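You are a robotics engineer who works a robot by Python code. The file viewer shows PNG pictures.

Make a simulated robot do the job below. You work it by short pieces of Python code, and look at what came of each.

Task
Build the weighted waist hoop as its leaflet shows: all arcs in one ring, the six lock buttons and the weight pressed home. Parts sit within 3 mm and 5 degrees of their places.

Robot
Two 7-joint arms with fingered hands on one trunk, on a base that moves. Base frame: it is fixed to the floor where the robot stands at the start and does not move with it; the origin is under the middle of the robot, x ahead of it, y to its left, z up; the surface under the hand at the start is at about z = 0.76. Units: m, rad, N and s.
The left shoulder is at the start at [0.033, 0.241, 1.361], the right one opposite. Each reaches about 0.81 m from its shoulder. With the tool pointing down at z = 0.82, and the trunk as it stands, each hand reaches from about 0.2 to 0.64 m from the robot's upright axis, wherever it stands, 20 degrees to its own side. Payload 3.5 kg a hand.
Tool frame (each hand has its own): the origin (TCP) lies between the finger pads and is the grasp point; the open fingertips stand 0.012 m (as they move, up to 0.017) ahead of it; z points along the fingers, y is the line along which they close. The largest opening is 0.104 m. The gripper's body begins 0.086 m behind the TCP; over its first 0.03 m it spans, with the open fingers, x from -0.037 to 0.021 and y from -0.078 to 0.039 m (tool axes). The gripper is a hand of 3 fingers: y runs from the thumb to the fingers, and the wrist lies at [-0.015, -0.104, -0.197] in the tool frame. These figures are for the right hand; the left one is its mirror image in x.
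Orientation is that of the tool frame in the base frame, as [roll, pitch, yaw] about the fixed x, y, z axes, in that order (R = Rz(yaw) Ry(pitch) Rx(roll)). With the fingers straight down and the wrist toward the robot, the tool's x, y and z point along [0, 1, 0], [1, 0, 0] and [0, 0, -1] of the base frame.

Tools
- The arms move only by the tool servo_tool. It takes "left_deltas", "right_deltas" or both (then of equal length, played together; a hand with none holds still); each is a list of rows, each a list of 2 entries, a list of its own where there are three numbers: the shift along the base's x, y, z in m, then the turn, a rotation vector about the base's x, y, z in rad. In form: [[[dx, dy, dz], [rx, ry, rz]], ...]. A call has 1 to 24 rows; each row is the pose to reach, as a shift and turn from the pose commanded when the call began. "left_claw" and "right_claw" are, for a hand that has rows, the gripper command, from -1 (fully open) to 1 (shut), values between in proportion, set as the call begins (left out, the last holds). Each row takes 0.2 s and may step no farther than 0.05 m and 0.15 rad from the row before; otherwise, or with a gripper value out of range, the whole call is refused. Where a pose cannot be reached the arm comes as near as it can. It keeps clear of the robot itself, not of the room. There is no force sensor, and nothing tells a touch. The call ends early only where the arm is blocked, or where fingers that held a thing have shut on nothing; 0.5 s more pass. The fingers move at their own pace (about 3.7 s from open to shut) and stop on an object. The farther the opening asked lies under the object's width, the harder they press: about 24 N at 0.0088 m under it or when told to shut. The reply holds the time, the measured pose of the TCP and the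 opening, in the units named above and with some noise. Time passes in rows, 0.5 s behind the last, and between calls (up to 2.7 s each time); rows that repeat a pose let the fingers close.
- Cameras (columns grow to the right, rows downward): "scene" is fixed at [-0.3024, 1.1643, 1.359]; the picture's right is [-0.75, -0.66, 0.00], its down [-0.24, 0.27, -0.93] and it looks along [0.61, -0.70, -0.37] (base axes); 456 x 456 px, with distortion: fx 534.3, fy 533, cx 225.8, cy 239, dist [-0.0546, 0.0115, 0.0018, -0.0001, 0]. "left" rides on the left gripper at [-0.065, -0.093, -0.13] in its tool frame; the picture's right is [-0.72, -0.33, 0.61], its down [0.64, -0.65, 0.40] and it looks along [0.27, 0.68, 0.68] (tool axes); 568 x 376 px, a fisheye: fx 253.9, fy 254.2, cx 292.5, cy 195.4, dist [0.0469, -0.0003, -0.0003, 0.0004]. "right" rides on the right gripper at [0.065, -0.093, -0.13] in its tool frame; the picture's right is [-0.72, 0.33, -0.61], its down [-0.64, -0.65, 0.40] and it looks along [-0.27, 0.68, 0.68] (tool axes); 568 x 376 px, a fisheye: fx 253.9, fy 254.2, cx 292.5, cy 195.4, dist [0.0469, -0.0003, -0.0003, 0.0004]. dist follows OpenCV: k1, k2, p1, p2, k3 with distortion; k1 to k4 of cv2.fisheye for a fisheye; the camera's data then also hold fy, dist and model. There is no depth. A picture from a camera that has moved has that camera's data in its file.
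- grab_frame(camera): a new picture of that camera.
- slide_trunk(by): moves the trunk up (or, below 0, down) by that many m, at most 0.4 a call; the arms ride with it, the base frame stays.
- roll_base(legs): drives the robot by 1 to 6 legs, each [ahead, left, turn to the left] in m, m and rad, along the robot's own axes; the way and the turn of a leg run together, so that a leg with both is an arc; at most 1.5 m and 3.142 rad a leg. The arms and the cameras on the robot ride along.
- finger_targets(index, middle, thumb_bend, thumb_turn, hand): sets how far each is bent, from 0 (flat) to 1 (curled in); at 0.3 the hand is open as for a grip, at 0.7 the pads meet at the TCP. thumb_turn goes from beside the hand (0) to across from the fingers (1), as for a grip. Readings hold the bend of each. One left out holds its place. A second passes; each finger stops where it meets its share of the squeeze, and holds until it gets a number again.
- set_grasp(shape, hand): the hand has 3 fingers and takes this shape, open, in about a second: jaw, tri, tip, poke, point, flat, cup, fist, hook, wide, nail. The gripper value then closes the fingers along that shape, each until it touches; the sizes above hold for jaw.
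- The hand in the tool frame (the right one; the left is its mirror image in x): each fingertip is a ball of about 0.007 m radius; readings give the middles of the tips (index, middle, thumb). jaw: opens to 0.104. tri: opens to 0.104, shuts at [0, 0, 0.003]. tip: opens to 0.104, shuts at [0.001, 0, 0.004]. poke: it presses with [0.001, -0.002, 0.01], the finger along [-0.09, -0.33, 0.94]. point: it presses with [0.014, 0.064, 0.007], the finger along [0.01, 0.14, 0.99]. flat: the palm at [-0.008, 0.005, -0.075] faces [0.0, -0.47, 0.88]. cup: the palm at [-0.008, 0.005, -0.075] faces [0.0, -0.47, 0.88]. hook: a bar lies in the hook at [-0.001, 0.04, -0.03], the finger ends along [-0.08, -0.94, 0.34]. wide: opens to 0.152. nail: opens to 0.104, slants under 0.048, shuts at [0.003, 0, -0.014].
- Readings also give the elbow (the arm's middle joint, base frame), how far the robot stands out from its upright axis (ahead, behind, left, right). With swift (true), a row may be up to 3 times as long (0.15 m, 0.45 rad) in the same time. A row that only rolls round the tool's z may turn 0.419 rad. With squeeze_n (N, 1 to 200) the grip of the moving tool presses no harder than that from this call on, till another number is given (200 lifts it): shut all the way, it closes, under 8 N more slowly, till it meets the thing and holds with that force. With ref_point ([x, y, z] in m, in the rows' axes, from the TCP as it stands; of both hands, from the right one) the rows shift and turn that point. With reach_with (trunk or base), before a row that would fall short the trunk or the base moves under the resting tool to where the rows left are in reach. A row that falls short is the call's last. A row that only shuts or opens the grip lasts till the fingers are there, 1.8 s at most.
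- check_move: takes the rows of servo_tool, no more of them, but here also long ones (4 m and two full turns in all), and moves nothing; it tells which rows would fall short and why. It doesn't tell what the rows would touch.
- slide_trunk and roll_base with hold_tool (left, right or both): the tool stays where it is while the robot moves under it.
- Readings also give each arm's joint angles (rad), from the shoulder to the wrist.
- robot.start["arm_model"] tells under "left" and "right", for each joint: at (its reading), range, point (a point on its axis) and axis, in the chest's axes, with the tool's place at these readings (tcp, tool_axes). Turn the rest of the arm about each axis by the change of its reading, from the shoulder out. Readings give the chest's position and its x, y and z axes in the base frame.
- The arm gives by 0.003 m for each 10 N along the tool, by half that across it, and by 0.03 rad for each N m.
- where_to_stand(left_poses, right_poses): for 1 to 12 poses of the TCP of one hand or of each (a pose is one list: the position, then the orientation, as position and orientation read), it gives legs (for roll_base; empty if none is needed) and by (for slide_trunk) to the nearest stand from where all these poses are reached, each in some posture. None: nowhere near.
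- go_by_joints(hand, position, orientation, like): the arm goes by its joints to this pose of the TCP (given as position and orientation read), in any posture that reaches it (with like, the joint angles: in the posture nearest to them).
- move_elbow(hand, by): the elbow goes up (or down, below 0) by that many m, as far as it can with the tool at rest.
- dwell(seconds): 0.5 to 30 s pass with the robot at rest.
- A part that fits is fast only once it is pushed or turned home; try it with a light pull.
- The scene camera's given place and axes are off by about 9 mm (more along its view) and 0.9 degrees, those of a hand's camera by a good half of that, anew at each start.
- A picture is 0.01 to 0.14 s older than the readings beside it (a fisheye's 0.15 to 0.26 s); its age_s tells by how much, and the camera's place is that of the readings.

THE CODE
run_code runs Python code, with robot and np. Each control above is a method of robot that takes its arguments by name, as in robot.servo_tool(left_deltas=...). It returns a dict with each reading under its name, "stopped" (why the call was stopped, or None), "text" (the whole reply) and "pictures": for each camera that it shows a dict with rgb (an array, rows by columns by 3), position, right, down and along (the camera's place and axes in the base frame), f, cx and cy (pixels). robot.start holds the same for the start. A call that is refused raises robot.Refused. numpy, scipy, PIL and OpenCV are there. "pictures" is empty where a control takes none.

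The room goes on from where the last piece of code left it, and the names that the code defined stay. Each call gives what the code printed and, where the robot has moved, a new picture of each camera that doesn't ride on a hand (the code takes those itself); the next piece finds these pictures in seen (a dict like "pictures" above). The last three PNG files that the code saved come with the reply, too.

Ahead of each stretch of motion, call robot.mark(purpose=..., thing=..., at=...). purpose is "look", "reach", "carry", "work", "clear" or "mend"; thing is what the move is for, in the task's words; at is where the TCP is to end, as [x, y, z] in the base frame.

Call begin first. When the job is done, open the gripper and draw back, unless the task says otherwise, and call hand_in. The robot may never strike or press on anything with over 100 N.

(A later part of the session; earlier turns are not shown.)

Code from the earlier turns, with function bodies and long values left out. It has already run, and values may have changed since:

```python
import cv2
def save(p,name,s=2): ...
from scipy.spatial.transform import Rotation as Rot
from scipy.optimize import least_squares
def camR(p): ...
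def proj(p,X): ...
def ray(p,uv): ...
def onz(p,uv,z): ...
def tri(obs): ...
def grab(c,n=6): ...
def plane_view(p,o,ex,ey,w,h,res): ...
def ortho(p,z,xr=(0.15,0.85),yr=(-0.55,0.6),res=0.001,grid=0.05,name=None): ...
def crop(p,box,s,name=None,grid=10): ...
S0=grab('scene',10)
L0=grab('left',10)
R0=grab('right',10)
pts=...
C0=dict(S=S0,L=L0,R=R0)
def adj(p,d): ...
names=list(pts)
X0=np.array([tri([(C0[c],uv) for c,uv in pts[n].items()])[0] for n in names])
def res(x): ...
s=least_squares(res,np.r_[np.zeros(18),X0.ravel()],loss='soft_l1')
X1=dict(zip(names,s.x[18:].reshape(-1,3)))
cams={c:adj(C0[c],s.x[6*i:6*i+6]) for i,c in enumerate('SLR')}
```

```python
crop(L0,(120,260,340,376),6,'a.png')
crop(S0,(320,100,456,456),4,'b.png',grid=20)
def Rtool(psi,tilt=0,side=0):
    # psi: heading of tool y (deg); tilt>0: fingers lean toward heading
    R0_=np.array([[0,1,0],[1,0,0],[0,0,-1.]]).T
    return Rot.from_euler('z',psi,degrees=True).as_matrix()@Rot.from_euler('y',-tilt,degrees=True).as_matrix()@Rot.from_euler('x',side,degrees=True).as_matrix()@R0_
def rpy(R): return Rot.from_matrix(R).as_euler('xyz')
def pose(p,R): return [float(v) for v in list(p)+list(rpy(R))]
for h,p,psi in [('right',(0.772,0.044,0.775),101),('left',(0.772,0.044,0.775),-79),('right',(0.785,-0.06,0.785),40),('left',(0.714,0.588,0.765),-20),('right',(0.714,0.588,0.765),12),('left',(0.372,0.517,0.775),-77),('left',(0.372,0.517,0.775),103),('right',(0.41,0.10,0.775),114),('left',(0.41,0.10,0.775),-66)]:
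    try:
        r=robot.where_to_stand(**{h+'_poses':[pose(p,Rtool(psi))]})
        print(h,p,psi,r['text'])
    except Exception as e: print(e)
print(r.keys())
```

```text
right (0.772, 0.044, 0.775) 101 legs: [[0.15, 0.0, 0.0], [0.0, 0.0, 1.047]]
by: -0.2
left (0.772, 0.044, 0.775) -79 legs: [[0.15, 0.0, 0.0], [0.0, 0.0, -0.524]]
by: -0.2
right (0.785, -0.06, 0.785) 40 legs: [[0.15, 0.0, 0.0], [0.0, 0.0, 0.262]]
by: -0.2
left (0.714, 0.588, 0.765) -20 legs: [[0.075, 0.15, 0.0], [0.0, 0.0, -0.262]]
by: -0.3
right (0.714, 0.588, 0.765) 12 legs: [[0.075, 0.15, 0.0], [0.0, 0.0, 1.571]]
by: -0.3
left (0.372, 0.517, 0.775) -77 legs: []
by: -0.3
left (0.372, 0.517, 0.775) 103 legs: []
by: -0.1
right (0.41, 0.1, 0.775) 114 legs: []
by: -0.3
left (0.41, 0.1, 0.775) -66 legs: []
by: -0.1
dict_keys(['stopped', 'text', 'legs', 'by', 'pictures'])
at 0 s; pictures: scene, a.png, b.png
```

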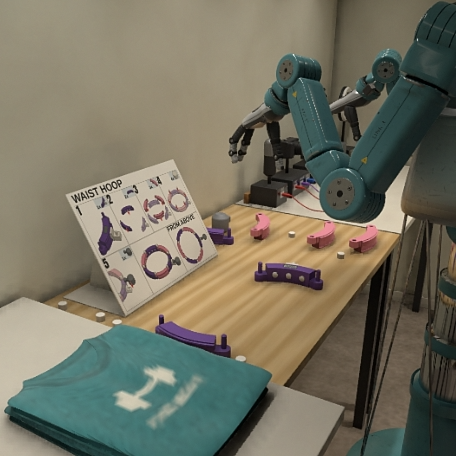

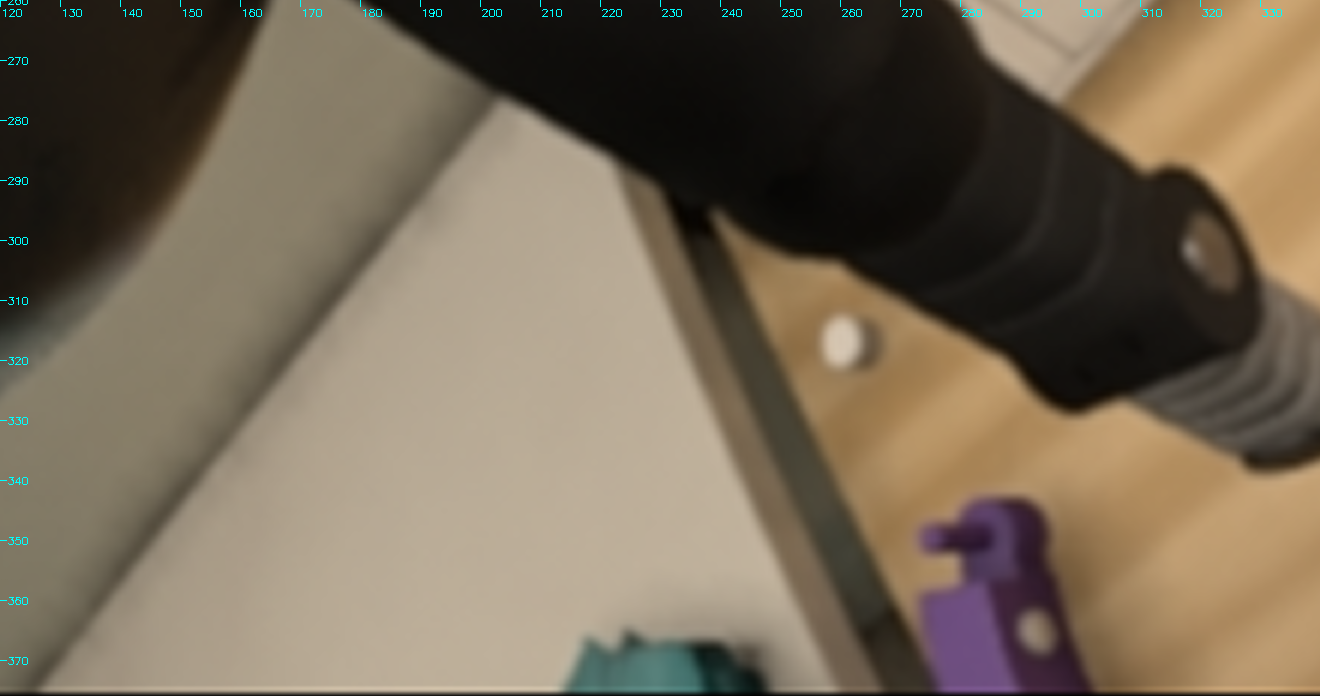

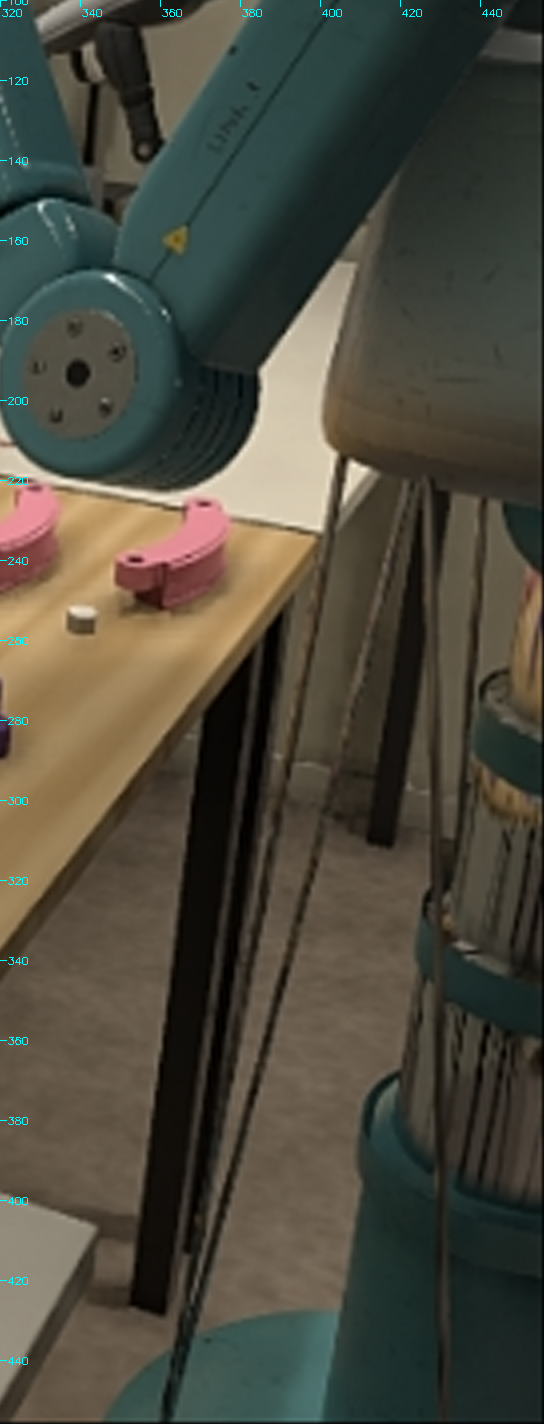

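```python
nT=np.array([0.979,0.2036,0]);nT/=np.linalg.norm(nT);tT=np.array([-nT[1],nT[0],0])
def ds(X): X=np.asarray(X); return np.round([X@nT-0.2465,X@tT,X[2]],3)
for z in [0.76,0.78,0.8,0.82,0.85]:
    print(z,'S',[ds(onz(cams['S'],uv,z)) for uv in [(24,297),(110,326),(344.5,406.5)]],'L',[ds(onz(cams['L'],uv,z)) for uv in [(222,287),(259.5,375)]])
print('wood left edge',[ds(onz(cams['L'],uv,.757)) for uv in [(239,297),(273,368)]])
print('wood front',[ds(onz(cams['S'],uv,.757)) for uv in [(399,234),(320,326),(278,383)]],[ds(onz(cams['R'],uv,.757)) for uv in [(5,286),(100,338),(205,374)]])
print('wood back',[ds(onz(cams['L'],uv,.757)) for uv in [(350,117),(390,70),(431,25)]])
print('shirt',[(z,ds(onz(cams['S'],(120,324),z)),ds(onz(cams['S'],(271,375),z)),ds(onz(cams['L'],(236,367),z))) for z in [.8,.82,.84,.86]])
# trunk silhouette: distance of rays from the upright axis
for uv in [(401,205),(405,214),(380,345),(361,450),(409,385),(424,332),(437,280),(420,135)]:
    r=ray(cams['S'],uv)[0];o=cams['S']['position'];t=-(o[:2]@r[:2])/(r[:2]@r[:2]);X=o+t*r;t2=-o[1]/r[1];print(uv,X,np.hypot(*X[:2]),o+t2*r)
AM=robot.start['arm_model']
for h in AM:
    for k in ['at','range','point','axis','tcp','tool_axes']: AM[h][k]=np.array(AM[h][k],float)
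    AM[h]['axis']/=np.linalg.norm(AM[h]['axis'],axis=1)[:,None]
def rodr(a,t):
    K=np.array([[0,-a[2],a[1]],[a[2],0,-a[0]],[-a[1],a[0],0]]); return np.eye(3)+np.sin(t)*K+(1-np.cos(t))*K@K
def fk(h,q):
    m=AM[h];R=np.eye(3);t=np.zeros(3);ps=[];ax=[]
    for i in range(7):
        ps.append(R@m['point'][i]+t);ax.append(R@m['axis'][i])
        Ri=rodr(m['axis'][i],q[i]-m['at'][i]);t=t+R@(m['point'][i]-Ri@m['point'][i]);R=R@Ri
    return R@m['tcp']+t,R@m['tool_axes'].T,np.array(ps),np.array(ax)
def chest(x=0,y=0,hd=0,dz=0,pitch=0.0368):
    Rz=Rot.from_euler('z',hd,degrees=True).as_matrix()
    return np.array([x,y,1.3623+dz])+Rz@np.array([0.012,0,0]),Rz@Rot.from_euler('y',pitch).as_matrix()
def ik(h,p,R,ch,q0,it=60,marg=0.04):
    pc=ch[1].T@(np.asarray(p)-ch[0]);Rc=ch[1].T@R;q=np.array(q0,float);lo,hi=AM[h]['range'].T;lo=lo+marg;hi=hi-marg
    for i in range(it):
        P_,R_,ps,ax=fk(h,q);e=np.r_[pc-P_,0.25*cv2.Rodrigues(Rc@R_.T)[0].ravel()]
        if np.linalg.norm(e)<2e-4:break
        J=np.vstack([np.cross(ax,P_-ps).T,0.25*ax.T])
        dq=J.T@np.linalg.solve(J@J.T+3e-4*np.eye(6),e)
        bl=((q<=lo)&(dq<0))|((q>=hi)&(dq>0))
        if bl.any(): J[:,bl]=0;dq=J.T@np.linalg.solve(J@J.T+3e-4*np.eye(6),e)
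        dq*=min(1,0.4/max(1e-9,abs(dq).max()));q=np.clip(q+dq,lo,hi)
    return q,np.linalg.norm(e),ps@ch[1].T+ch[0]
def ikany(h,p,R,ch):
    best=None
    for q0 in [AM[h]['at'],[0.6,0.6,0,1.2,0,-0.6,0],[0.8,1.0,-1,1.2,1,-0.6,0],[0.8,0.3,0,0.8,0,0.6,0]]:
        r=ik(h,p,R,ch,q0,40)
        if best is None or r[1]<best[1]:best=r
        if r[1]<1e-3:break
    return best
for dz in [-0.1,-0.2,-0.3]:
  for h in ['left','right']:
    for p in [(0.3,0.0,0.78),(0.45,0,0.78),(0.3,0.2,0.78),(0.45,0.2,.78),(0.6,0.2,.78),(0.45,-0.2,.78)]:
        if h=='right':continue
        print(dz,h,p,[a for a in range(-180,180,20) if ikany(h,p,Rtool(a),chest(dz=dz))[1]<1e-3])
```

```text
0.76 S [array([0.683, 0.448, 0.76 ]), array([0.413, 0.445, 0.76 ]), array([-0.115,  0.447,  0.76 ])] L [array([0.578, 0.524, 0.76 ]), array([0.295, 0.525, 0.76 ])]
0.78 S [array([0.65 , 0.473, 0.78 ]), array([0.389, 0.47 , 0.78 ]), array([-0.121,  0.472,  0.78 ])] L [array([0.558, 0.505, 0.78 ]), array([0.287, 0.506, 0.78 ])]
0.8 S [array([0.617, 0.498, 0.8  ]), array([0.365, 0.495, 0.8  ]), array([-0.128,  0.497,  0.8  ])] L [array([0.538, 0.486, 0.8  ]), array([0.279, 0.487, 0.8  ])]
0.82 S [array([0.584, 0.523, 0.82 ]), array([0.341, 0.52 , 0.82 ]), array([-0.134,  0.522,  0.82 ])] L [array([0.517, 0.467, 0.82 ]), array([0.271, 0.468, 0.82 ])]
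0.85 S [array([0.535, 0.561, 0.85 ]), array([0.306, 0.558, 0.85 ]), array([-0.143,  0.56 ,  0.85 ])] L [array([0.487, 0.439, 0.85 ]), array([0.259, 0.44 , 0.85 ])]
wood left edge [array([0.506, 0.481, 0.757]), array([0.289, 0.48 , 0.757])]
wood front [array([ 0.004, -0.48 ,  0.757]), array([0.02 , 0.205, 0.757]), array([0.014, 0.44 , 0.757])] [array([0.004, 0.105, 0.757]), array([ 0.005, -0.071,  0.757]), array([ 0.006, -0.262,  0.757])]
wood back [array([ 0.626, -0.081,  0.757]), array([ 0.625, -0.268,  0.757]), array([ 0.615, -0.487,  0.757])]
shirt [(0.8, array([0.353, 0.479, 0.8  ]), array([0.012, 0.48 , 0.8  ]), array([0.331, 0.545, 0.8  ])), (0.82, array([0.33 , 0.504, 0.82 ]), array([0.   , 0.505, 0.82 ]), array([0.32 , 0.524, 0.82 ])), (0.84, array([0.306, 0.53 , 0.84 ]), array([-0.011,  0.531,  0.84 ]), array([0.31 , 0.502, 0.84 ])), (0.86, array([0.283, 0.556, 0.86 ]), array([-0.022,  0.557,  0.86 ]), array([0.3 , 0.48, 0.86]))]
(401, 205) [0.1514 0.0621 1.0079] 0.1636165642365209 [0.1769 0.     0.9881]
(405, 214) [0.1417 0.0566 0.9877] 0.1525992658357154 [0.1643 0.     0.9687]
(380, 345) [0.1556 0.0646 0.6452] 0.16852797064554598 [0.1825 0.     0.6033]
(361, 450) [0.165  0.0703 0.311 ] 0.17935886606464002 [0.1949 0.     0.2437]
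(409, 385) [0.0814 0.0274 0.5417] 0.08587608029977988 [0.0906 0.     0.5221]
(424, 332) [0.0687 0.0222 0.6982] 0.072215758757443 [0.0759 0.     0.6854]
(437, 280) [0.0602 0.019  0.8377] 0.06316409626592191 [0.0662 0.     0.8291]
(420, 135) [0.1336 0.0522 1.165 ] 0.14342106776314095 [0.154  0.     1.1559]
-0.1 left (0.3, 0.0, 0.78) [-180, -160, -140, -120, -100, -80, -60, -40, -20, 0, 20, 40, 60]
-0.1 left (0.45, 0, 0.78) [-120, -100, -80, -60, -40, -20, 0, 20, 40, 60]
-0.1 left (0.3, 0.2, 0.78) [-180, -160, -140, -120, -100, -80, -60, -40, -20, 0, 20, 40, 60, 80, 100]
-0.1 left (0.45, 0.2, 0.78) [-140, -120, -100, -80, -60, -40, -20, 0, 20, 40, 60, 80, 100, 120, 140]
-0.1 left (0.6, 0.2, 0.78) [-40, -20, 0, 20, 40]
-0.1 left (0.45, -0.2, 0.78) []
-0.2 left (0.3, 0.0, 0.78) [-180, -160, -140, -120, -100, -80, -60, -40, -20, 0, 20, 40]
-0.2 left (0.45, 0, 0.78) [-140, -120, -100, -80, -60, -40, -20, 0, 20, 40, 60, 80]
-0.2 left (0.3, 0.2, 0.78) [-180, -160, -140, -120, -100, -80, -60, -40, -20, 0, 20, 40, 60, 80]
-0.2 left (0.45, 0.2, 0.78) [-180, -160, -140, -120, -100, -80, -60, -40, -20, 0, 20, 40, 60, 80]
-0.2 left (0.6, 0.2, 0.78) [-60, -40, -20, 0, 20, 40, 60, 80]
-0.2 left (0.45, -0.2, 0.78) [-80, -60, -40, -20]
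-0.3 left (0.3, 0.0, 0.78) [-180, -160, -140, -120, -100, -80, -60, -40, -20, 0, 20, 40]
-0.3 left (0.45, 0, 0.78) [-160, -140, -120, -100, -80, -60, -40, -20, 0, 20, 40, 60, 100]
-0.3 left (0.3, 0.2, 0.78) [-180, -160, -140, -120, -100, -80, -60, 60]
-0.3 left (0.45, 0.2, 0.78) [-180, -160, -140, -120, -100, -80, -60, -40, -20, 0, 20, 40, 60, 80, 100]
-0.3 left (0.6, 0.2, 0.78) [-80, -60, -40, -20, 0, 20, 40, 60, 80]
-0.3 left (0.45, -0.2, 0.78) [-100, -80, -60, -40, -20]
at 0 s; pictures: none, as the robot has not moved
```

```python
def W(d,s,z=0): return (d+0.2465)*nT+s*tT+np.array([0,0,z])
def u(a): return np.array([np.cos(np.radians(a)),np.sin(np.radians(a)),0])
# analytic-ish quality: scan elbow swivel through many seeds, report best margin
def quality(h,p,R,st):
    ch=chest(*st);q,e,ps=ikany(h,p,R,ch)
    if e>1e-3: return -e,None
    lo,hi=AM[h]['range'].T;best=(-1,None)
    def sc(q,ps):
        m=np.minimum(q-lo,hi-q);m[3]=min(q[3]-0.3,hi[3]-q[3])
        seg=[ps[3]+(ps[5]-ps[3])*t for t in (0,.33,.66,1)]
        cl=min(np.hypot(s_[0]-st[0],s_[1]-st[1]) for s_ in seg)-0.225
        return min(m.min(),cl*6,(ps[3][2]-0.90)*6)
    for sg in (1,-1):
        qq=q.copy();prev=None
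        for k in range(8):
            qq,e,ps=ik(h,p,R,ch,qq,8)
            if e>2e-3:break
            v=sc(qq,ps)
            if v>best[0]:best=(v,qq.copy())
            P_,R_,pp,ax=fk(h,qq);J=np.vstack([np.cross(ax,P_-pp).T,ax.T]);n=np.linalg.svd(J)[2][-1]
            n=n*sg*np.sign(n[2]) if prev is None else n*np.sign(n@prev)
            prev=n;qq=qq+0.35*n
    return best
zg=0.773
def show(st,L):
    print(np.round(st,3),' | '.join('%s %.2f'%(n,quality(h,p,R,st)[0]) for n,h,p,R in L))
for phic in [-66,-48,-30]:
    c=W(0.205,0.07,zg);print('phic',phic,c)
    at=lambda a,r=0.151:c+r*u(a)
    for dz in [-0.12,-0.2]:
        show((0,0,0,dz),[('Cp','left',(0.41,0.10,zg),Rtool(-66)),('C','left',at(phic),Rtool(phic)),('Bp','left',(0.372,0.517,zg),Rtool(-77)),('Bp+','left',(0.372,0.517,zg),Rtool(103)),('B240','left',at(phic+240),Rtool(phic+60)),('B120+','left',at(phic+120),Rtool(phic+120)),('B120','left',at(phic+120),Rtool(phic-60))])
    for hd in [35,50]:
      for dz in [-0.2]:
        st=(0.04,-0.01,hd,dz)
        show(st,[('Ap','right',(0.772,0.044,zg),Rtool(101)),('Ap20','right',(0.772,0.044,zg),Rtool(101,0,-20)),('A120','right',at(phic+120),Rtool(phic+120,0,-20)),('A240','right',at(phic+240),Rtool(phic+240,0,-20)),('P1','right',(0.68,-0.134,zg),Rtool(32)),('P2','right',(0.489,-0.205,zg),Rtool(12)),('P2r','right',(0.489,-0.205,zg),Rtool(192)),('P3','right',(0.375,-0.265,zg),Rtool(8)),('P3r','right',(0.375,-0.265,zg),Rtool(188)),
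          ('p60','right',at(phic+60),Rtool(phic+240)),('p60r','right',at(phic+60),Rtool(phic+60)),('p180','right',at(phic+180),Rtool(phic)),('p180r','right',at(phic+180),Rtool(phic+180)),('p300','right',at(phic+300),Rtool(phic+120))])
print(Rtool(101,0,-20))
```

```text
phic -66 [0.4278 0.1605 0.773 ]
[ 0.    0.    0.   -0.12] Cp 0.90 | C 0.72 | Bp 0.26 | Bp+ 0.46 | B240 0.26 | B120+ 0.68 | B120 -0.04
[ 0.   0.   0.  -0.2] Cp 0.69 | C 0.82 | Bp 0.67 | Bp+ 0.26 | B240 -0.00 | B120+ 0.49 | B120 -0.02
[ 0.04 -0.01 35.   -0.2 ] Ap -0.05 | Ap20 -0.09 | A120 0.53 | A240 0.68 | P1 0.88 | P2 0.14 | P2r 0.55 | P3 -0.01 | P3r 0.30 | p60 -0.03 | p60r 0.56 | p180 -0.05 | p180r 0.62 | p300 0.05
[ 0.04 -0.01 50.   -0.2 ] Ap -0.01 | Ap20 0.69 | A120 0.69 | A240 0.45 | P1 0.50 | P2 0.10 | P2r 0.29 | P3 0.05 | P3r 0.05 | p60 0.47 | p60r 0.42 | p180 0.04 | p180r 0.86 | p300 -0.03
phic -48 [0.4278 0.1605 0.773 ]
[ 0.    0.    0.   -0.12] Cp 0.90 | C 0.72 | Bp 0.26 | Bp+ 0.46 | B240 -0.07 | B120+ 0.45 | B120 0.06
[ 0.   0.   0.  -0.2] Cp 0.69 | C 0.83 | Bp 0.67 | Bp+ 0.26 | B240 -0.07 | B120+ 0.25 | B120 0.59
[ 0.04 -0.01 35.   -0.2 ] Ap -0.05 | Ap20 -0.09 | A120 0.55 | A240 0.67 | P1 0.88 | P2 0.14 | P2r 0.55 | P3 -0.01 | P3r 0.30 | p60 -0.06 | p60r 0.72 | p180 -0.01 | p180r 0.62 | p300 0.13
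[ 0.04 -0.01 50.   -0.2 ] Ap -0.01 | Ap20 0.69 | A120 0.84 | A240 0.43 | P1 0.50 | P2 0.10 | P2r 0.29 | P3 0.05 | P3r 0.05 | p60 -0.01 | p60r 0.64 | p180 -0.06 | p180r 0.82 | p300 -0.01
phic -30 [0.4278 0.1605 0.773 ]
[ 0.    0.    0.   -0.12] Cp 0.90 | C 0.74 | Bp 0.26 | Bp+ 0.46 | B240 -0.12 | B120+ 0.23 | B120 0.82
[ 0.   0.   0.  -0.2] Cp 0.69 | C 0.85 | Bp 0.67 | Bp+ 0.26 | B240 -0.23 | B120+ -0.07 | B120 0.86
[ 0.04 -0.01 35.   -0.2 ] Ap -0.05 | Ap20 -0.09 | A120 0.59 | A240 0.69 | P1 0.88 | P2 0.14 | P2r 0.55 | P3 -0.01 | P3r 0.30 | p60 -0.08 | p60r 0.76 | p180 -0.04 | p180r 0.64 | p300 0.33
[ 0.04 -0.01 50.   -0.2 ] Ap -0.01 | Ap20 0.69 | A120 0.77 | A240 0.45 | P1 0.50 | P2 0.10 | P2r 0.29 | P3 0.05 | P3r 0.05 | p60 -0.03 | p60r 0.79 | p180 -0.04 | p180r 0.76 | p300 0.17
[[-0.9224 -0.1908  0.3357]
 [-0.1793  0.9816  0.0653]
 [-0.342   0.     -0.9397]]
at 0 s; pictures: none, as the robot has not moved
```

```python
import warnings;warnings.filterwarnings('ignore')
Z0={h:fk(h,np.zeros(7)) for h in AM}
print(Z0['right'])
SW=np.radians(np.arange(-30,125,10))
def ikall(h,p,R,ch,sw=SW):
    P0,R0_,ps,ax=Z0[h];S=ps[1];E=ps[3];Wr=ps[5]
    pc=ch[1].T@(np.asarray(p)-ch[0]);Rt=ch[1].T@R@R0_.T
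    w=pc+Rt@(Wr-P0)-S;D=np.linalg.norm(w)
    q4s=np.linspace(0.25,2.9,60)
    if h not in ikall.c: ikall.c[h]=np.array([np.linalg.norm(E+rodr(ax[3],t)@(Wr-E)-S) for t in q4s])
    Ds=ikall.c[h]
    if D>Ds[0]: return None,Ds[0]-D,None
    q4=np.interp(-D,-Ds,q4s);R4=rodr(ax[3],q4);w0=E+R4@(Wr-E)-S;a0=w0/np.linalg.norm(w0);b0=(E-S)-a0*((E-S)@a0);b0/=np.linalg.norm(b0)
    F0=np.array([a0,b0,np.cross(a0,b0)]).T
    a=w/D;dn=np.array([0,0,-1.])+np.array([-0.5,0,0]);dn=dn-a*(dn@a);dn/=np.linalg.norm(dn);out=np.cross(a,dn)*(1 if h=='left' else -1)
    b=np.cos(sw)[:,None]*dn+np.sin(sw)[:,None]*out
    F=np.stack([np.tile(a,(len(sw),1)),b,np.cross(a,b)],-1);Rs=F@F0.T
    e=Rot.from_matrix(Rs).as_euler('YXZ')*np.round([ax[0][1],ax[1][0],ax[2][2]])
    Rw=np.transpose(Rs@R4,(0,2,1))@Rt
    f=Rot.from_matrix(Rw).as_euler('ZYZ');g=np.stack([(f[:,0]+2*np.pi)%(2*np.pi)-np.pi,-f[:,1],(f[:,2]+2*np.pi)%(2*np.pi)-np.pi],-1)
    sg=np.round([ax[4][2],ax[5][1],ax[6][2]])
    Q=np.vstack([np.c_[e,np.full(len(sw),q4),f*sg],np.c_[e,np.full(len(sw),q4),g*sg]])
    El=(Rs@(E-S)+S)@ch[1].T+ch[0]
    return Q,np.vstack([El,El]),ch[1]@(w+S)+ch[0]
ikall.c={}
def quality(h,p,R,st):
    Q,El,Wr=ikall(h,p,R,chest(*st))
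    if Q is None: return El*5,None
    lo,hi=AM[h]['range'].T;m=np.minimum(Q-lo,hi-Q);m[:,3]=np.minimum(Q[:,3]-0.25,hi[3]-Q[:,3])
    cl=np.min([np.hypot(*((El+(Wr-El)*t)[:,:2]-np.array(st[:2])).T) for t in (0,.33,.66,1)],0)-0.215
    v=np.minimum(np.minimum(m.min(1),cl*6),(El[:,2]-0.9)*6);i=v.argmax()
    return v[i],Q[i]
import itertools,time
t0=time.time()
PK={'P1':((0.68,-0.134,zg),32),'P2':((0.489,-0.205,zg),12),'P3':((0.375,-0.265,zg),8)}
sts=[(s_,hd,dz) for s_ in [-0.12,-0.06,0,0.06,0.12] for hd in [10,25,40,55] for dz in [-0.04,-0.12,-0.2]]
def ST(s_,hd,dz,d=-0.21): X=W(d,s_);return (X[0],X[1],hd,dz)
out=[]
pickq={st:{(n,rv):quality('right',p,Rtool(a+180*rv),ST(*st))[0] for n,(p,a) in PK.items() for rv in (0,1)} for st in sts}
for sc_ in [0.02,0.10]:
  for phic in range(-130,-10,15):
    c=W(0.21,sc_,zg);best=(-9,)
    for st in sts:
        pl={(k,rv):quality('right',c+0.151*u(phic+k),Rtool(phic+k+180+180*rv),ST(*st))[0] for k in (60,180,300) for rv in (0,1)}
        for perm in itertools.permutations((60,180,300)):
            vs=[max((min(pickq[st][n,rv],pl[k,rv]),rv) for rv in (0,1)) for n,k in zip(PK,perm)]
            v=min(vs)[0]
            if v>best[0]:best=(v,st,perm,[(round(a,2),b) for a,b in vs])
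    print(sc_,phic,round(best[0],2),best[1],best[2],[(float(a),b) for a,b in best[3]])
print(time.time()-t0)
```

```text
(array([-0.0152, -0.2254, -0.8004]), array([[-0.    ,  0.7986, -0.6017],
       [ 1.    ,  0.    , -0.    ],
       [ 0.    , -0.6017, -0.7986]]), array([[ 0.02  , -0.1735,  0.    ],
       [ 0.02  , -0.2405,  0.    ],
       [ 0.02  , -0.2405, -0.0904],
       [ 0.0487, -0.2405, -0.3016],
       [ 0.0201, -0.2405, -0.3908],
       [ 0.0201, -0.2405, -0.58  ],
       [ 0.0201, -0.2405, -0.6349]]), array([[ 0.    , -1.    ,  0.    ],
       [-1.    ,  0.    , -0.0001],
       [-0.    ,  0.0001, -1.    ],
       [-0.    , -1.    , -0.    ],
       [ 0.0001,  0.0001, -1.    ],
       [-0.0001, -1.    ,  0.    ],
       [-0.    , -0.    , -1.    ]]))
0.02 -130 0.77 (-0.06, 55, -0.04) (60, 180, 300) [(0.95, 0), (0.94, 1), (0.77, 1)]
0.02 -115 0.77 (-0.06, 55, -0.04) (60, 180, 300) [(1.05, 0), (0.92, 1), (0.77, 1)]
0.02 -100 0.76 (-0.06, 55, -0.04) (60, 180, 300) [(0.76, 0), (0.92, 1), (0.77, 1)]
0.02 -85 0.44 (0.12, 40, -0.04) (300, 60, 180) [(0.44, 0), (0.66, 1), (1.05, 1)]
0.02 -70 0.51 (0.06, 40, -0.04) (300, 60, 180) [(0.51, 0), (0.81, 1), (0.93, 1)]
0.02 -55 0.6 (0.06, 40, -0.04) (300, 60, 180) [(0.6, 0), (0.81, 1), (0.94, 1)]
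0.02 -40 0.72 (0.06, 40, -0.04) (300, 60, 180) [(0.72, 0), (0.81, 1), (0.95, 1)]
0.02 -25 0.75 (0, 40, -0.04) (300, 60, 180) [(0.86, 0), (0.75, 1), (0.79, 1)]
0.1 -130 0.71 (0.06, 40, -0.04) (60, 180, 300) [(0.72, 0), (0.71, 1), (0.76, 1)]
0.1 -115 0.69 (0.06, 40, -0.04) (60, 180, 300) [(0.72, 0), (0.69, 1), (0.79, 1)]
0.1 -100 0.62 (0, 40, -0.12) (60, 180, 300) [(0.77, 0), (0.62, 1), (0.62, 1)]
0.1 -85 0.35 (-0.12, 55, -0.12) (60, 180, 300) [(0.35, 0), (0.53, 1), (0.41, 1)]
0.1 -70 0.47 (0.12, 40, -0.04) (300, 60, 180) [(0.47, 0), (0.66, 1), (0.87, 1)]
0.1 -55 0.58 (0.06, 40, -0.04) (300, 60, 180) [(0.58, 0), (0.81, 1), (0.68, 1)]
0.1 -40 0.7 (0.06, 40, -0.04) (300, 60, 180) [(0.7, 0), (0.8, 1), (0.7, 1)]
0.1 -25 0.72 (0.06, 40, -0.04) (300, 60, 180) [(0.72, 0), (0.75, 1), (0.72, 1)]
2.3722617626190186
at 0 s; pictures: none, as the robot has not moved
```

```python
Cmid=np.array([0.41,0.102,zg])
for phic,dd,sc_ in [(-93,0.21,0.122),(-93,0.195,0.125),(-66,0.188,0.16)]:
    c=W(dd,sc_,zg);at=lambda a,r=0.151:c+r*u(a)
    print('\nphic',phic,c,'shift',np.linalg.norm(at(phic)-Cmid))
    for dz in [-0.08,-0.15,-0.2]:
        show((0,0,0,dz),[('Cp','left',(0.41,0.10,zg),Rtool(-66)),('C','left',at(phic),Rtool(phic)),('CpR','right',(0.41,0.10,zg),Rtool(114)),('CR','right',at(phic),Rtool(phic+180)),('Bp','left',(0.372,0.517,zg),Rtool(-77)),('B240','left',at(phic+240),Rtool(phic+60)),('B240up','left',at(phic+240)+[0,0,.06],Rtool(phic+60))])
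    R_=[]
    for st in sts:
        pl={(k,rv):quality('right',c+0.151*u(phic+k),Rtool(phic+k+180+180*rv),ST(*st))[0] for k in (60,180,300) for rv in (0,1)}
        for perm in itertools.permutations((60,180,300)):
            vs=[max((min(pickq[st][n,rv],pl[k,rv]),rv) for rv in (0,1)) for n,k in zip(PK,perm)]
            R_.append((round(float(min(vs)[0]),2),st,perm,[(round(float(a),2),b) for a,b in vs]))
    for r in sorted(R_)[::-1][:5]:print(r)
    for st in [(-0.06,55,-0.25),(0,55,-0.25),(-0.03,62,-0.25),(0,70,-0.2)]:
        show(ST(*st),[('Ap','right',(0.772,0.044,zg),Rtool(101)),('A','right',at(phic+120),Rtool(phic+120)),('Wp','right',(0.778,-0.062,.785),Rtool(35)),('W','right',at(phic,.24),Rtool(phic+270))])
    for st in [(-0.3,-25,-0.2),(-0.2,-35,-0.2),(-0.3,-35,-0.15),(-0.2,-35,-0.1)]:
        show(ST(*st),[('Wp','left',(0.778,-0.062,.785),Rtool(35)),('W','left',at(phic,.24),Rtool(phic+270))])
```

```text
phic -93 [0.4221 0.2124 0.773 ] shift 0.0406175013158488
[ 0.    0.    0.   -0.08] Cp 1.01 | C 0.82 | CpR -0.04 | CR 0.50 | Bp -0.05 | B240 0.60 | B240up 0.40
[ 0.    0.    0.   -0.15] Cp 0.81 | C 0.93 | CpR 0.32 | CR 0.61 | Bp 0.51 | B240 0.37 | B240up 0.20
[ 0.   0.   0.  -0.2] Cp 0.69 | C 0.87 | CpR 0.39 | CR 0.65 | Bp 0.72 | B240 0.22 | B240up 0.09
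(0.47, (0, 55, -0.04), (60, 300, 180), [(0.5, 0), (0.84, 1), (0.47, 1)])
(0.47, (0, 55, -0.04), (60, 180, 300), [(0.5, 0), (0.73, 1), (0.47, 1)])
(0.47, (0, 40, -0.12), (60, 300, 180), [(0.47, 0), (0.69, 1), (0.53, 1)])
(0.47, (0, 40, -0.12), (60, 180, 300), [(0.47, 0), (0.53, 1), (0.62, 1)])
(0.42, (0.12, 25, -0.2), (60, 300, 180), [(0.47, 0), (0.42, 1), (0.42, 1)])
[ 0.048 -0.051 55.    -0.25 ] Ap 0.34 | A 0.75 | Wp 0.83 | W 0.35
[ 0.036  0.007 55.    -0.25 ] Ap 0.27 | A 0.75 | Wp 0.61 | W 0.30
[ 0.042 -0.022 62.    -0.25 ] Ap 0.53 | A 0.70 | Wp 0.46 | W 0.24
[ 0.036  0.007 70.    -0.2  ] Ap 0.41 | A 0.60 | Wp 0.52 | W 0.24
[  0.097  -0.286 -25.     -0.2  ] Wp 0.83 | W 0.44
[  0.076  -0.188 -35.     -0.2  ] Wp 0.74 | W 0.40
[  0.097  -0.286 -35.     -0.15 ] Wp 0.92 | W 0.48
[  0.076  -0.188 -35.     -0.1  ] Wp 0.78 | W 0.69

phic -93 [0.4068 0.2123 0.773 ] shift 0.04201105973883451
[ 0.    0.    0.   -0.08] Cp 1.01 | C 0.85 | CpR -0.04 | CR 0.54 | Bp -0.05 | B240 0.57 | B240up 0.36
[ 0.    0.    0.   -0.15] Cp 0.81 | C 0.96 | CpR 0.32 | CR 0.63 | Bp 0.51 | B240 0.33 | B240up 0.16
[ 0.   0.   0.  -0.2] Cp 0.69 | C 0.86 | CpR 0.39 | CR 0.68 | Bp 0.72 | B240 0.19 | B240up 0.05
(0.53, (0, 40, -0.12), (60, 300, 180), [(0.61, 0), (0.67, 1), (0.53, 1)])
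(0.53, (0, 40, -0.12), (60, 180, 300), [(0.61, 0), (0.53, 1), (0.62, 1)])
(0.47, (0, 55, -0.04), (60, 300, 180), [(0.62, 0), (0.86, 1), (0.47, 1)])
(0.47, (0, 55, -0.04), (60, 180, 300), [(0.62, 0), (0.77, 1), (0.47, 1)])
(0.44, (0.06, 25, -0.2), (60, 300, 180), [(0.52, 0), (0.44, 1), (0.45, 1)])
[ 0.048 -0.051 55.    -0.25 ] Ap 0.34 | A 0.71 | Wp 0.83 | W 0.30
[ 0.036  0.007 55.    -0.25 ] Ap 0.27 | A 0.71 | Wp 0.61 | W 0.25
[ 0.042 -0.022 62.    -0.25 ] Ap 0.53 | A 0.69 | Wp 0.46 | W 0.19
[ 0.036  0.007 70.    -0.2  ] Ap 0.41 | A 0.57 | Wp 0.52 | W 0.23
[  0.097  -0.286 -25.     -0.2  ] Wp 0.83 | W 0.39
[  0.076  -0.188 -35.     -0.2  ] Wp 0.74 | W 0.35
[  0.097  -0.286 -35.     -0.15 ] Wp 0.92 | W 0.43
[  0.076  -0.188 -35.     -0.1  ] Wp 0.78 | W 0.64

phic -66 [0.3928 0.2451 0.773 ] shift 0.04453885553400915
[ 0.    0.    0.   -0.08] Cp 1.01 | C 0.94 | CpR -0.04 | CR -0.22 | Bp -0.05 | B240 0.39 | B240up 0.16
[ 0.    0.    0.   -0.15] Cp 0.81 | C 0.99 | CpR 0.32 | CR -0.06 | Bp 0.51 | B240 0.13 | B240up -0.07
[ 0.   0.   0.  -0.2] Cp 0.69 | C 0.88 | CpR 0.39 | CR 0.17 | Bp 0.72 | B240 -0.04 | B240up -0.22
(0.28, (0.12, 55, -0.04), (300, 180, 60), [(0.28, 0), (0.76, 1), (0.33, 1)])
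(0.28, (0.12, 55, -0.04), (300, 60, 180), [(0.28, 0), (0.72, 1), (0.33, 1)])
(0.28, (0.12, 40, -0.04), (300, 180, 60), [(0.28, 0), (0.66, 1), (0.79, 1)])
(0.28, (0.12, 40, -0.04), (300, 60, 180), [(0.28, 0), (0.66, 1), (0.69, 1)])
(0.28, (0.12, 25, -0.12), (300, 180, 60), [(0.28, 0), (0.47, 1), (0.65, 1)])
[ 0.048 -0.051 55.    -0.25 ] Ap 0.34 | A 0.81 | Wp 0.83 | W 0.56
[ 0.036  0.007 55.    -0.25 ] Ap 0.27 | A 0.82 | Wp 0.61 | W 0.48
[ 0.042 -0.022 62.    -0.25 ] Ap 0.53 | A 0.79 | Wp 0.46 | W 0.55
[ 0.036  0.007 70.    -0.2  ] Ap 0.41 | A 0.71 | Wp 0.52 | W 0.47
[  0.097  -0.286 -25.     -0.2  ] Wp 0.83 | W 0.60
[  0.076  -0.188 -35.     -0.2  ] Wp 0.74 | W 0.71
[  0.097  -0.286 -35.     -0.15 ] Wp 0.92 | W 0.45
[  0.076  -0.188 -35.     -0.1  ] Wp 0.78 | W 0.94
at 0 s; pictures: none, as the robot has not moved
```

```python
from scipy.spatial.transform import Slerp
from scipy.ndimage import gaussian_filter1d
IM={}
def grab(c,n=6,tag=None):
    rs=[robot.grab_frame(camera=c) for i in range(n)];fr=[r['pictures'][c] for r in rs]
    p=dict(fr[-1]); p['f32']=np.mean([f['rgb'].astype(np.float32) for f in fr],0); p['rgb']=np.clip(p['f32']+.5,0,255).astype(np.uint8)
    for k in ['position','right','down','along']: p[k]=np.mean([f[k] for f in fr],0)
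    U,_,Vt=np.linalg.svd(camR(p)); p['right'],p['down'],p['along']=U@Vt
    p['name']=c;p['st']=avg(rs);p['sd']=np.std([f['position'] for f in fr],0);p['stn']=STN
    if tag: IM[tag]=p
    return p
def avg(rs):
    o=dict(rs[-1]);o.pop('pictures',None)
    for h in ['left','right']:
        o[h]=(np.mean([r[h+'_position'] for r in rs],0),Rot.from_euler('xyz',[r[h+'_orientation'] for r in rs]).mean().as_matrix())
        for k in ['_width','_fingertips','_joint angles']: o[h+k]=np.mean([r[h+k] for r in rs],0)
    for k in ['robot x, y, heading','chest position']: o[k]=np.mean([r[k] for r in rs],0)
    return o
STN=0
rs=[robot.grab_frame(camera='left') for i in range(5)]
print(rs[0].keys())
for r in rs: print(r.get('t'),r.get('left_position'),r.get('left_orientation'),r['pictures']['left']['position'],r['pictures']['left']['along'],r.get('robot x, y, heading'))
```

```text
dict_keys(['stopped', 'text', 'taken', 'pictures'])
None None None [0.3315 0.1649 1.2227] [ 0.6841  0.2677 -0.6785] None
None None None [0.3315 0.1649 1.2227] [ 0.6841  0.2677 -0.6785] None
None None None [0.3315 0.1649 1.2227] [ 0.6841  0.2677 -0.6785] None
None None None [0.3315 0.1649 1.2227] [ 0.6841  0.2677 -0.6785] None
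None None None [0.3315 0.1649 1.2227] [ 0.6841  0.2677 -0.6785] None
at 0 s; pictures: none, as the robot has not moved
```

```python
print(np.abs(rs[0]['pictures']['left']['rgb'].astype(int)-rs[1]['pictures']['left']['rgb']).mean(), rs[0]['text'])
LAST=robot.start
def meas(h,r=None):
    r=r or LAST
    return np.array(r[h+'_position']),Rot.from_euler('xyz',r[h+'_orientation']).as_matrix()
CMD={h:meas(h) for h in ['left','right']}
def upd(r,reset=()):
    global LAST
    LAST=r
    for h in reset: CMD[h]=meas(h)
    if r['stopped']: print('STOPPED',r['stopped'],r['text'][:600])
    return r
def grab(c,n=4,tag=None):
    fr=[robot.grab_frame(camera=c)['pictures'][c] for i in range(n)]
    p=dict(fr[-1]); p['f32']=np.mean([f['rgb'].astype(np.float32) for f in fr[min(1,n-1):]],0); p['rgb']=np.clip(p['f32']+.5,0,255).astype(np.uint8)
    U,_,Vt=np.linalg.svd(camR(p)); p['right'],p['down'],p['along']=U@Vt
    p['name']=c;p['st']={k:v for k,v in LAST.items() if k not in('pictures','text')};p['stn']=STN;p['cmd']=dict(CMD)
    if tag: IM[tag]=p
    return p
for k,p in C0.items():
    p['st']={k:v for k,v in LAST.items() if k not in('pictures','text')};p['stn']=0;p['cmd']=dict(CMD);p['f32']=p['rgb'].astype(np.float32);IM[k+'0']=p
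def snap(i,which='SLR'):
    for k in which: grab(dict(S='scene',L='left',R='right')[k],5,k+str(i))
def path(start,wps,v=0.04,w=0.135,rnd=0.02,nmin=1,ease=True):
    # wps: list of (p,R[,speed]); rounded corners, eased ends
    Ps=[np.array(start[0],float)]+[np.array(x[0],float) for x in wps];Rs=Rot.from_matrix([start[1]]+[x[1] for x in wps])
    dt=[max(np.linalg.norm(Ps[i+1]-Ps[i])/(wps[i][2] if len(wps[i])>2 else v),(Rs[i+1]*Rs[i].inv()).magnitude()/w,1e-3) for i in range(len(wps))]
    T=np.r_[0,np.cumsum(dt)];h=0.02;half=0.9 if ease else 0.02
    tt=np.arange(-half,T[-1]+half+h/2,h);tc=np.clip(tt,0,T[-1])
    Pd=np.stack([np.interp(tc,T,np.array(Ps)[:,k]) for k in range(3)],-1);Qd=Slerp(T,Rs)(tc).as_quat()
    for i in range(1,len(Qd)):
        if Qd[i]@Qd[i-1]<0:Qd[i]*=-1
    from scipy.ndimage import uniform_filter1d as uf
    k=int(2*half/h)|1;Pd=uf(Pd,k,axis=0,mode='nearest');Qd=uf(Qd,k,axis=0,mode='nearest')
    n=max(nmin,int(np.ceil(tt[-1]-tt[0]-0.05)));idx=np.round(np.linspace(0,len(tt)-1,n+1)).astype(int)[1:]
    out=[(Pd[i],Rot.from_quat(Qd[i]).as_matrix()) for i in idx];out[-1]=(Ps[-1],Rs[-1].as_matrix())
    return out
def torows(c,poses):
    rows=[];prev=np.zeros(3)
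    for p,R in poses:
        rv=Rot.from_matrix(R@c[1].T).as_rotvec();a=np.linalg.norm(rv)
        if a>2.5:
            alt=rv*(1-2*np.pi/a)
            if np.linalg.norm(alt-prev)<np.linalg.norm(rv-prev):rv=alt
        prev=rv;rows.append([[float(x) for x in p-c[0]],[float(x) for x in rv]])
    return rows
def claw(w): return float(np.clip(1-2*w/0.104,-1,1))
def play(left=None,right=None,lw=None,rw=None,**kw):
    D={h:list(x) for h,x in (('left',left),('right',right)) if x}
    n=max(len(x) for x in D.values())
    for h in D: D[h]+=[D[h][-1]]*(n-len(D[h]))
    for i in range(0,n,24):
        a=dict(kw)
        for h in D: a[h+'_deltas']=torows(CMD[h],D[h][i:i+24])
        if i==0:
            if lw is not None:a['left_claw']=claw(lw)
            if rw is not None:a['right_claw']=claw(rw)
        r=robot.servo_tool(**a)
        for h in D: CMD[h]=D[h][i:i+24][-1]
        upd(r,list(D) if r['stopped'] else ())
        if r['stopped']:break
    for h in D: rep(h)
    return r
def rep(h):
    p,R=meas(h);print(h,'t',LAST['t'],'p',p,'err mm',np.round((p-CMD[h][0])*1e3,1),'mrad',np.round(Rot.from_matrix(R@CMD[h][1].T).as_rotvec()*1e3,1),'w',LAST[h+'_width'],'q',LAST[h+'_joint angles'],'el',LAST[h+'_elbow'],'chest z',LAST['chest position'][2])
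def check(h,poses):
    st=max(1,int(np.ceil(len(poses)/24)));ps=poses[::-1][::st][::-1]
    r=robot.check_move(**{h+'_deltas':torows(CMD[h],ps)});print(r['text']);return r
robot.mark(purpose='reach',thing='counter arc',at=[0.41,0.102,0.78])
r=upd(robot.slide_trunk(by=-0.13),['left','right']);print(r['text'])
snap(1)
save(IM['L1'],'a.png');save(IM['R1'],'b.png')
```

```text
20.073533176006393 taken
t: 2.2
left_position: [0.4239, 0.2299, 0.9639]
left_orientation: [3.139, 0.001, 1.572]
left_width: 0.1037
left_shape: jaw
left_bend: [0.3, 0.3, 0.3, 0.97]
left_fingertips: [[-0.0061, 0.0582, 0.0032], [0.0114, 0.059, 0.0051], [0.0, -0.0595, 0.0018]]
left_joint angles: [0.33, 0.312, -0.143, 2.377, 0.232, -1.892, 0.339]
left_elbow: [0.1513, 0.3282, 0.9558]
right_position: [0.4016, -0.0813, 0.9686]
right_orientation: [3.137, -0.001, 1.569]
right_width: 0.1037
right_shape: jaw
right_bend: [0.3, 0.3, 0.3, 0.97]
right_fingertips: [[0.0055, 0.0581, 0.0027], [-0.0112, 0.0588, 0.0035], [-0.0002, -0.059, 0.0022]]
right_joint angles: [0.372, -0.073, -0.56, 2.321, -0.286, -2.009, 0.384]
right_elbow: [0.1591, -0.2021, 0.9463]
trunk travel left (down, up): [-0.326, 0.428]
robot x, y, heading: [0.0013, 0.0003, -0.002]
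stands out: [0.501, 0.24, 0.39, 0.299]
chest position: [0.0385, 0.0001, 1.2313]
chest axes: [[0.9942, 0.0, -0.1074], [0.0, 1.0, 0.0], [0.1074, 0.0, 0.9942]]
at 2 s; pictures: scene, a.png, b.png
```

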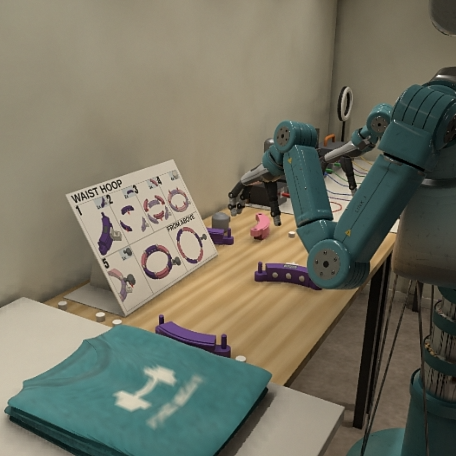

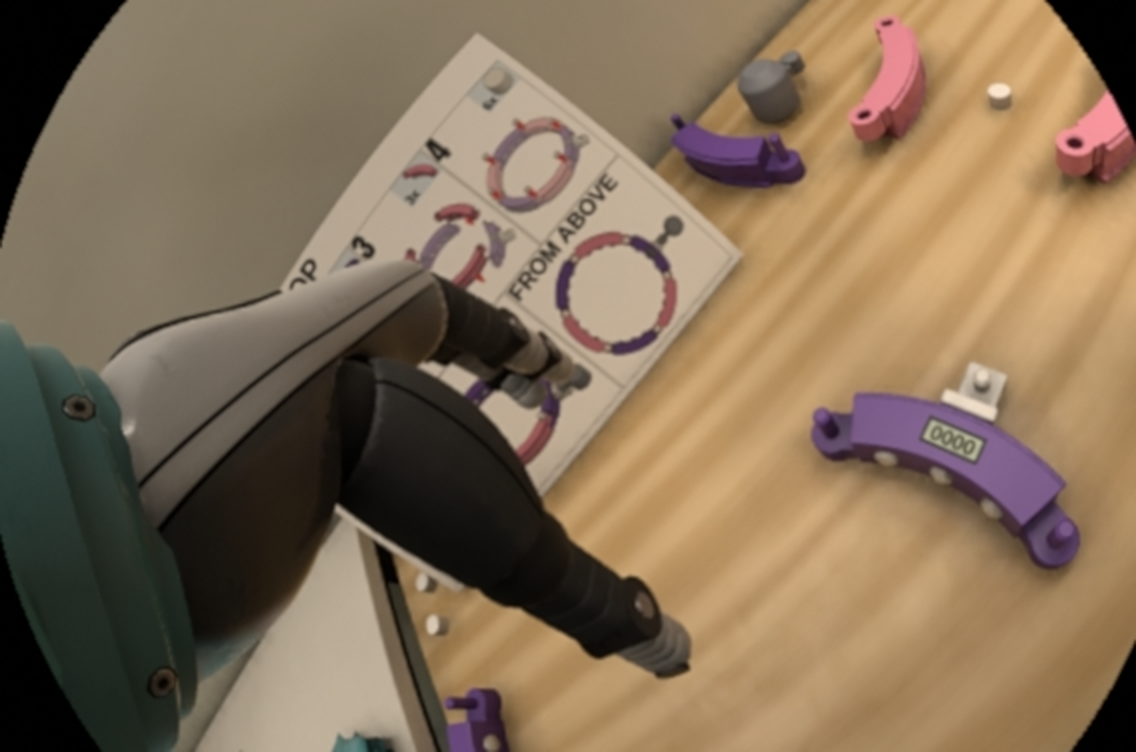

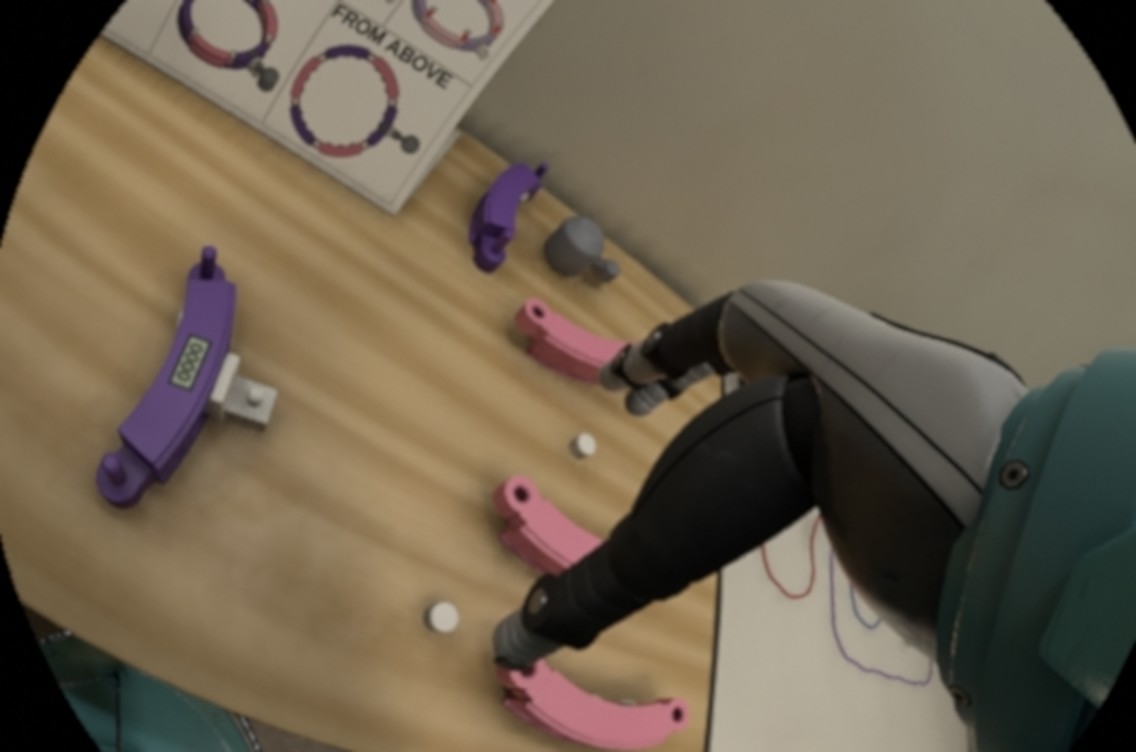

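```python
def chest(x=0,y=0,hd=0,dz=0):
    Rz=Rot.from_euler('z',hd,degrees=True).as_matrix()
    return np.array([x,y,1.3623+dz])+Rz@np.array([0.012-0.193*dz,0,0]),Rz@Rot.from_euler('y',0.0368-0.54*dz).as_matrix()
pl=path(CMD['left'],[((0.444,0.122,0.835),Rtool(-51))])
print(len(pl));check('left',pl)
robot.mark(purpose='reach',thing='counter arc',at=[0.444,0.122,0.785])
play(left=pl,lw=0.062)
snap(2)
save(IM['L2'],'a.png',3);save(IM['R2'],'b.png')
```

```text
9
every row is in reach
left fingertips at the last pose, as now bent (base frame): [[0.477, 0.073, 0.83], [0.491, 0.083, 0.829], [0.408, 0.167, 0.831]]
left t 4.4 p [0.4461 0.1219 0.8336] err mm [ 2.1 -0.1 -1.4] mrad [5.6 2.  0.3] w 0.0622 q [0.347, 0.351, -0.412, 1.878, 0.668, -1.333, -0.36] el [0.1517, 0.3342, 0.9559] chest z 1.2312
at 4 s; pictures: scene, a.png, b.png
```

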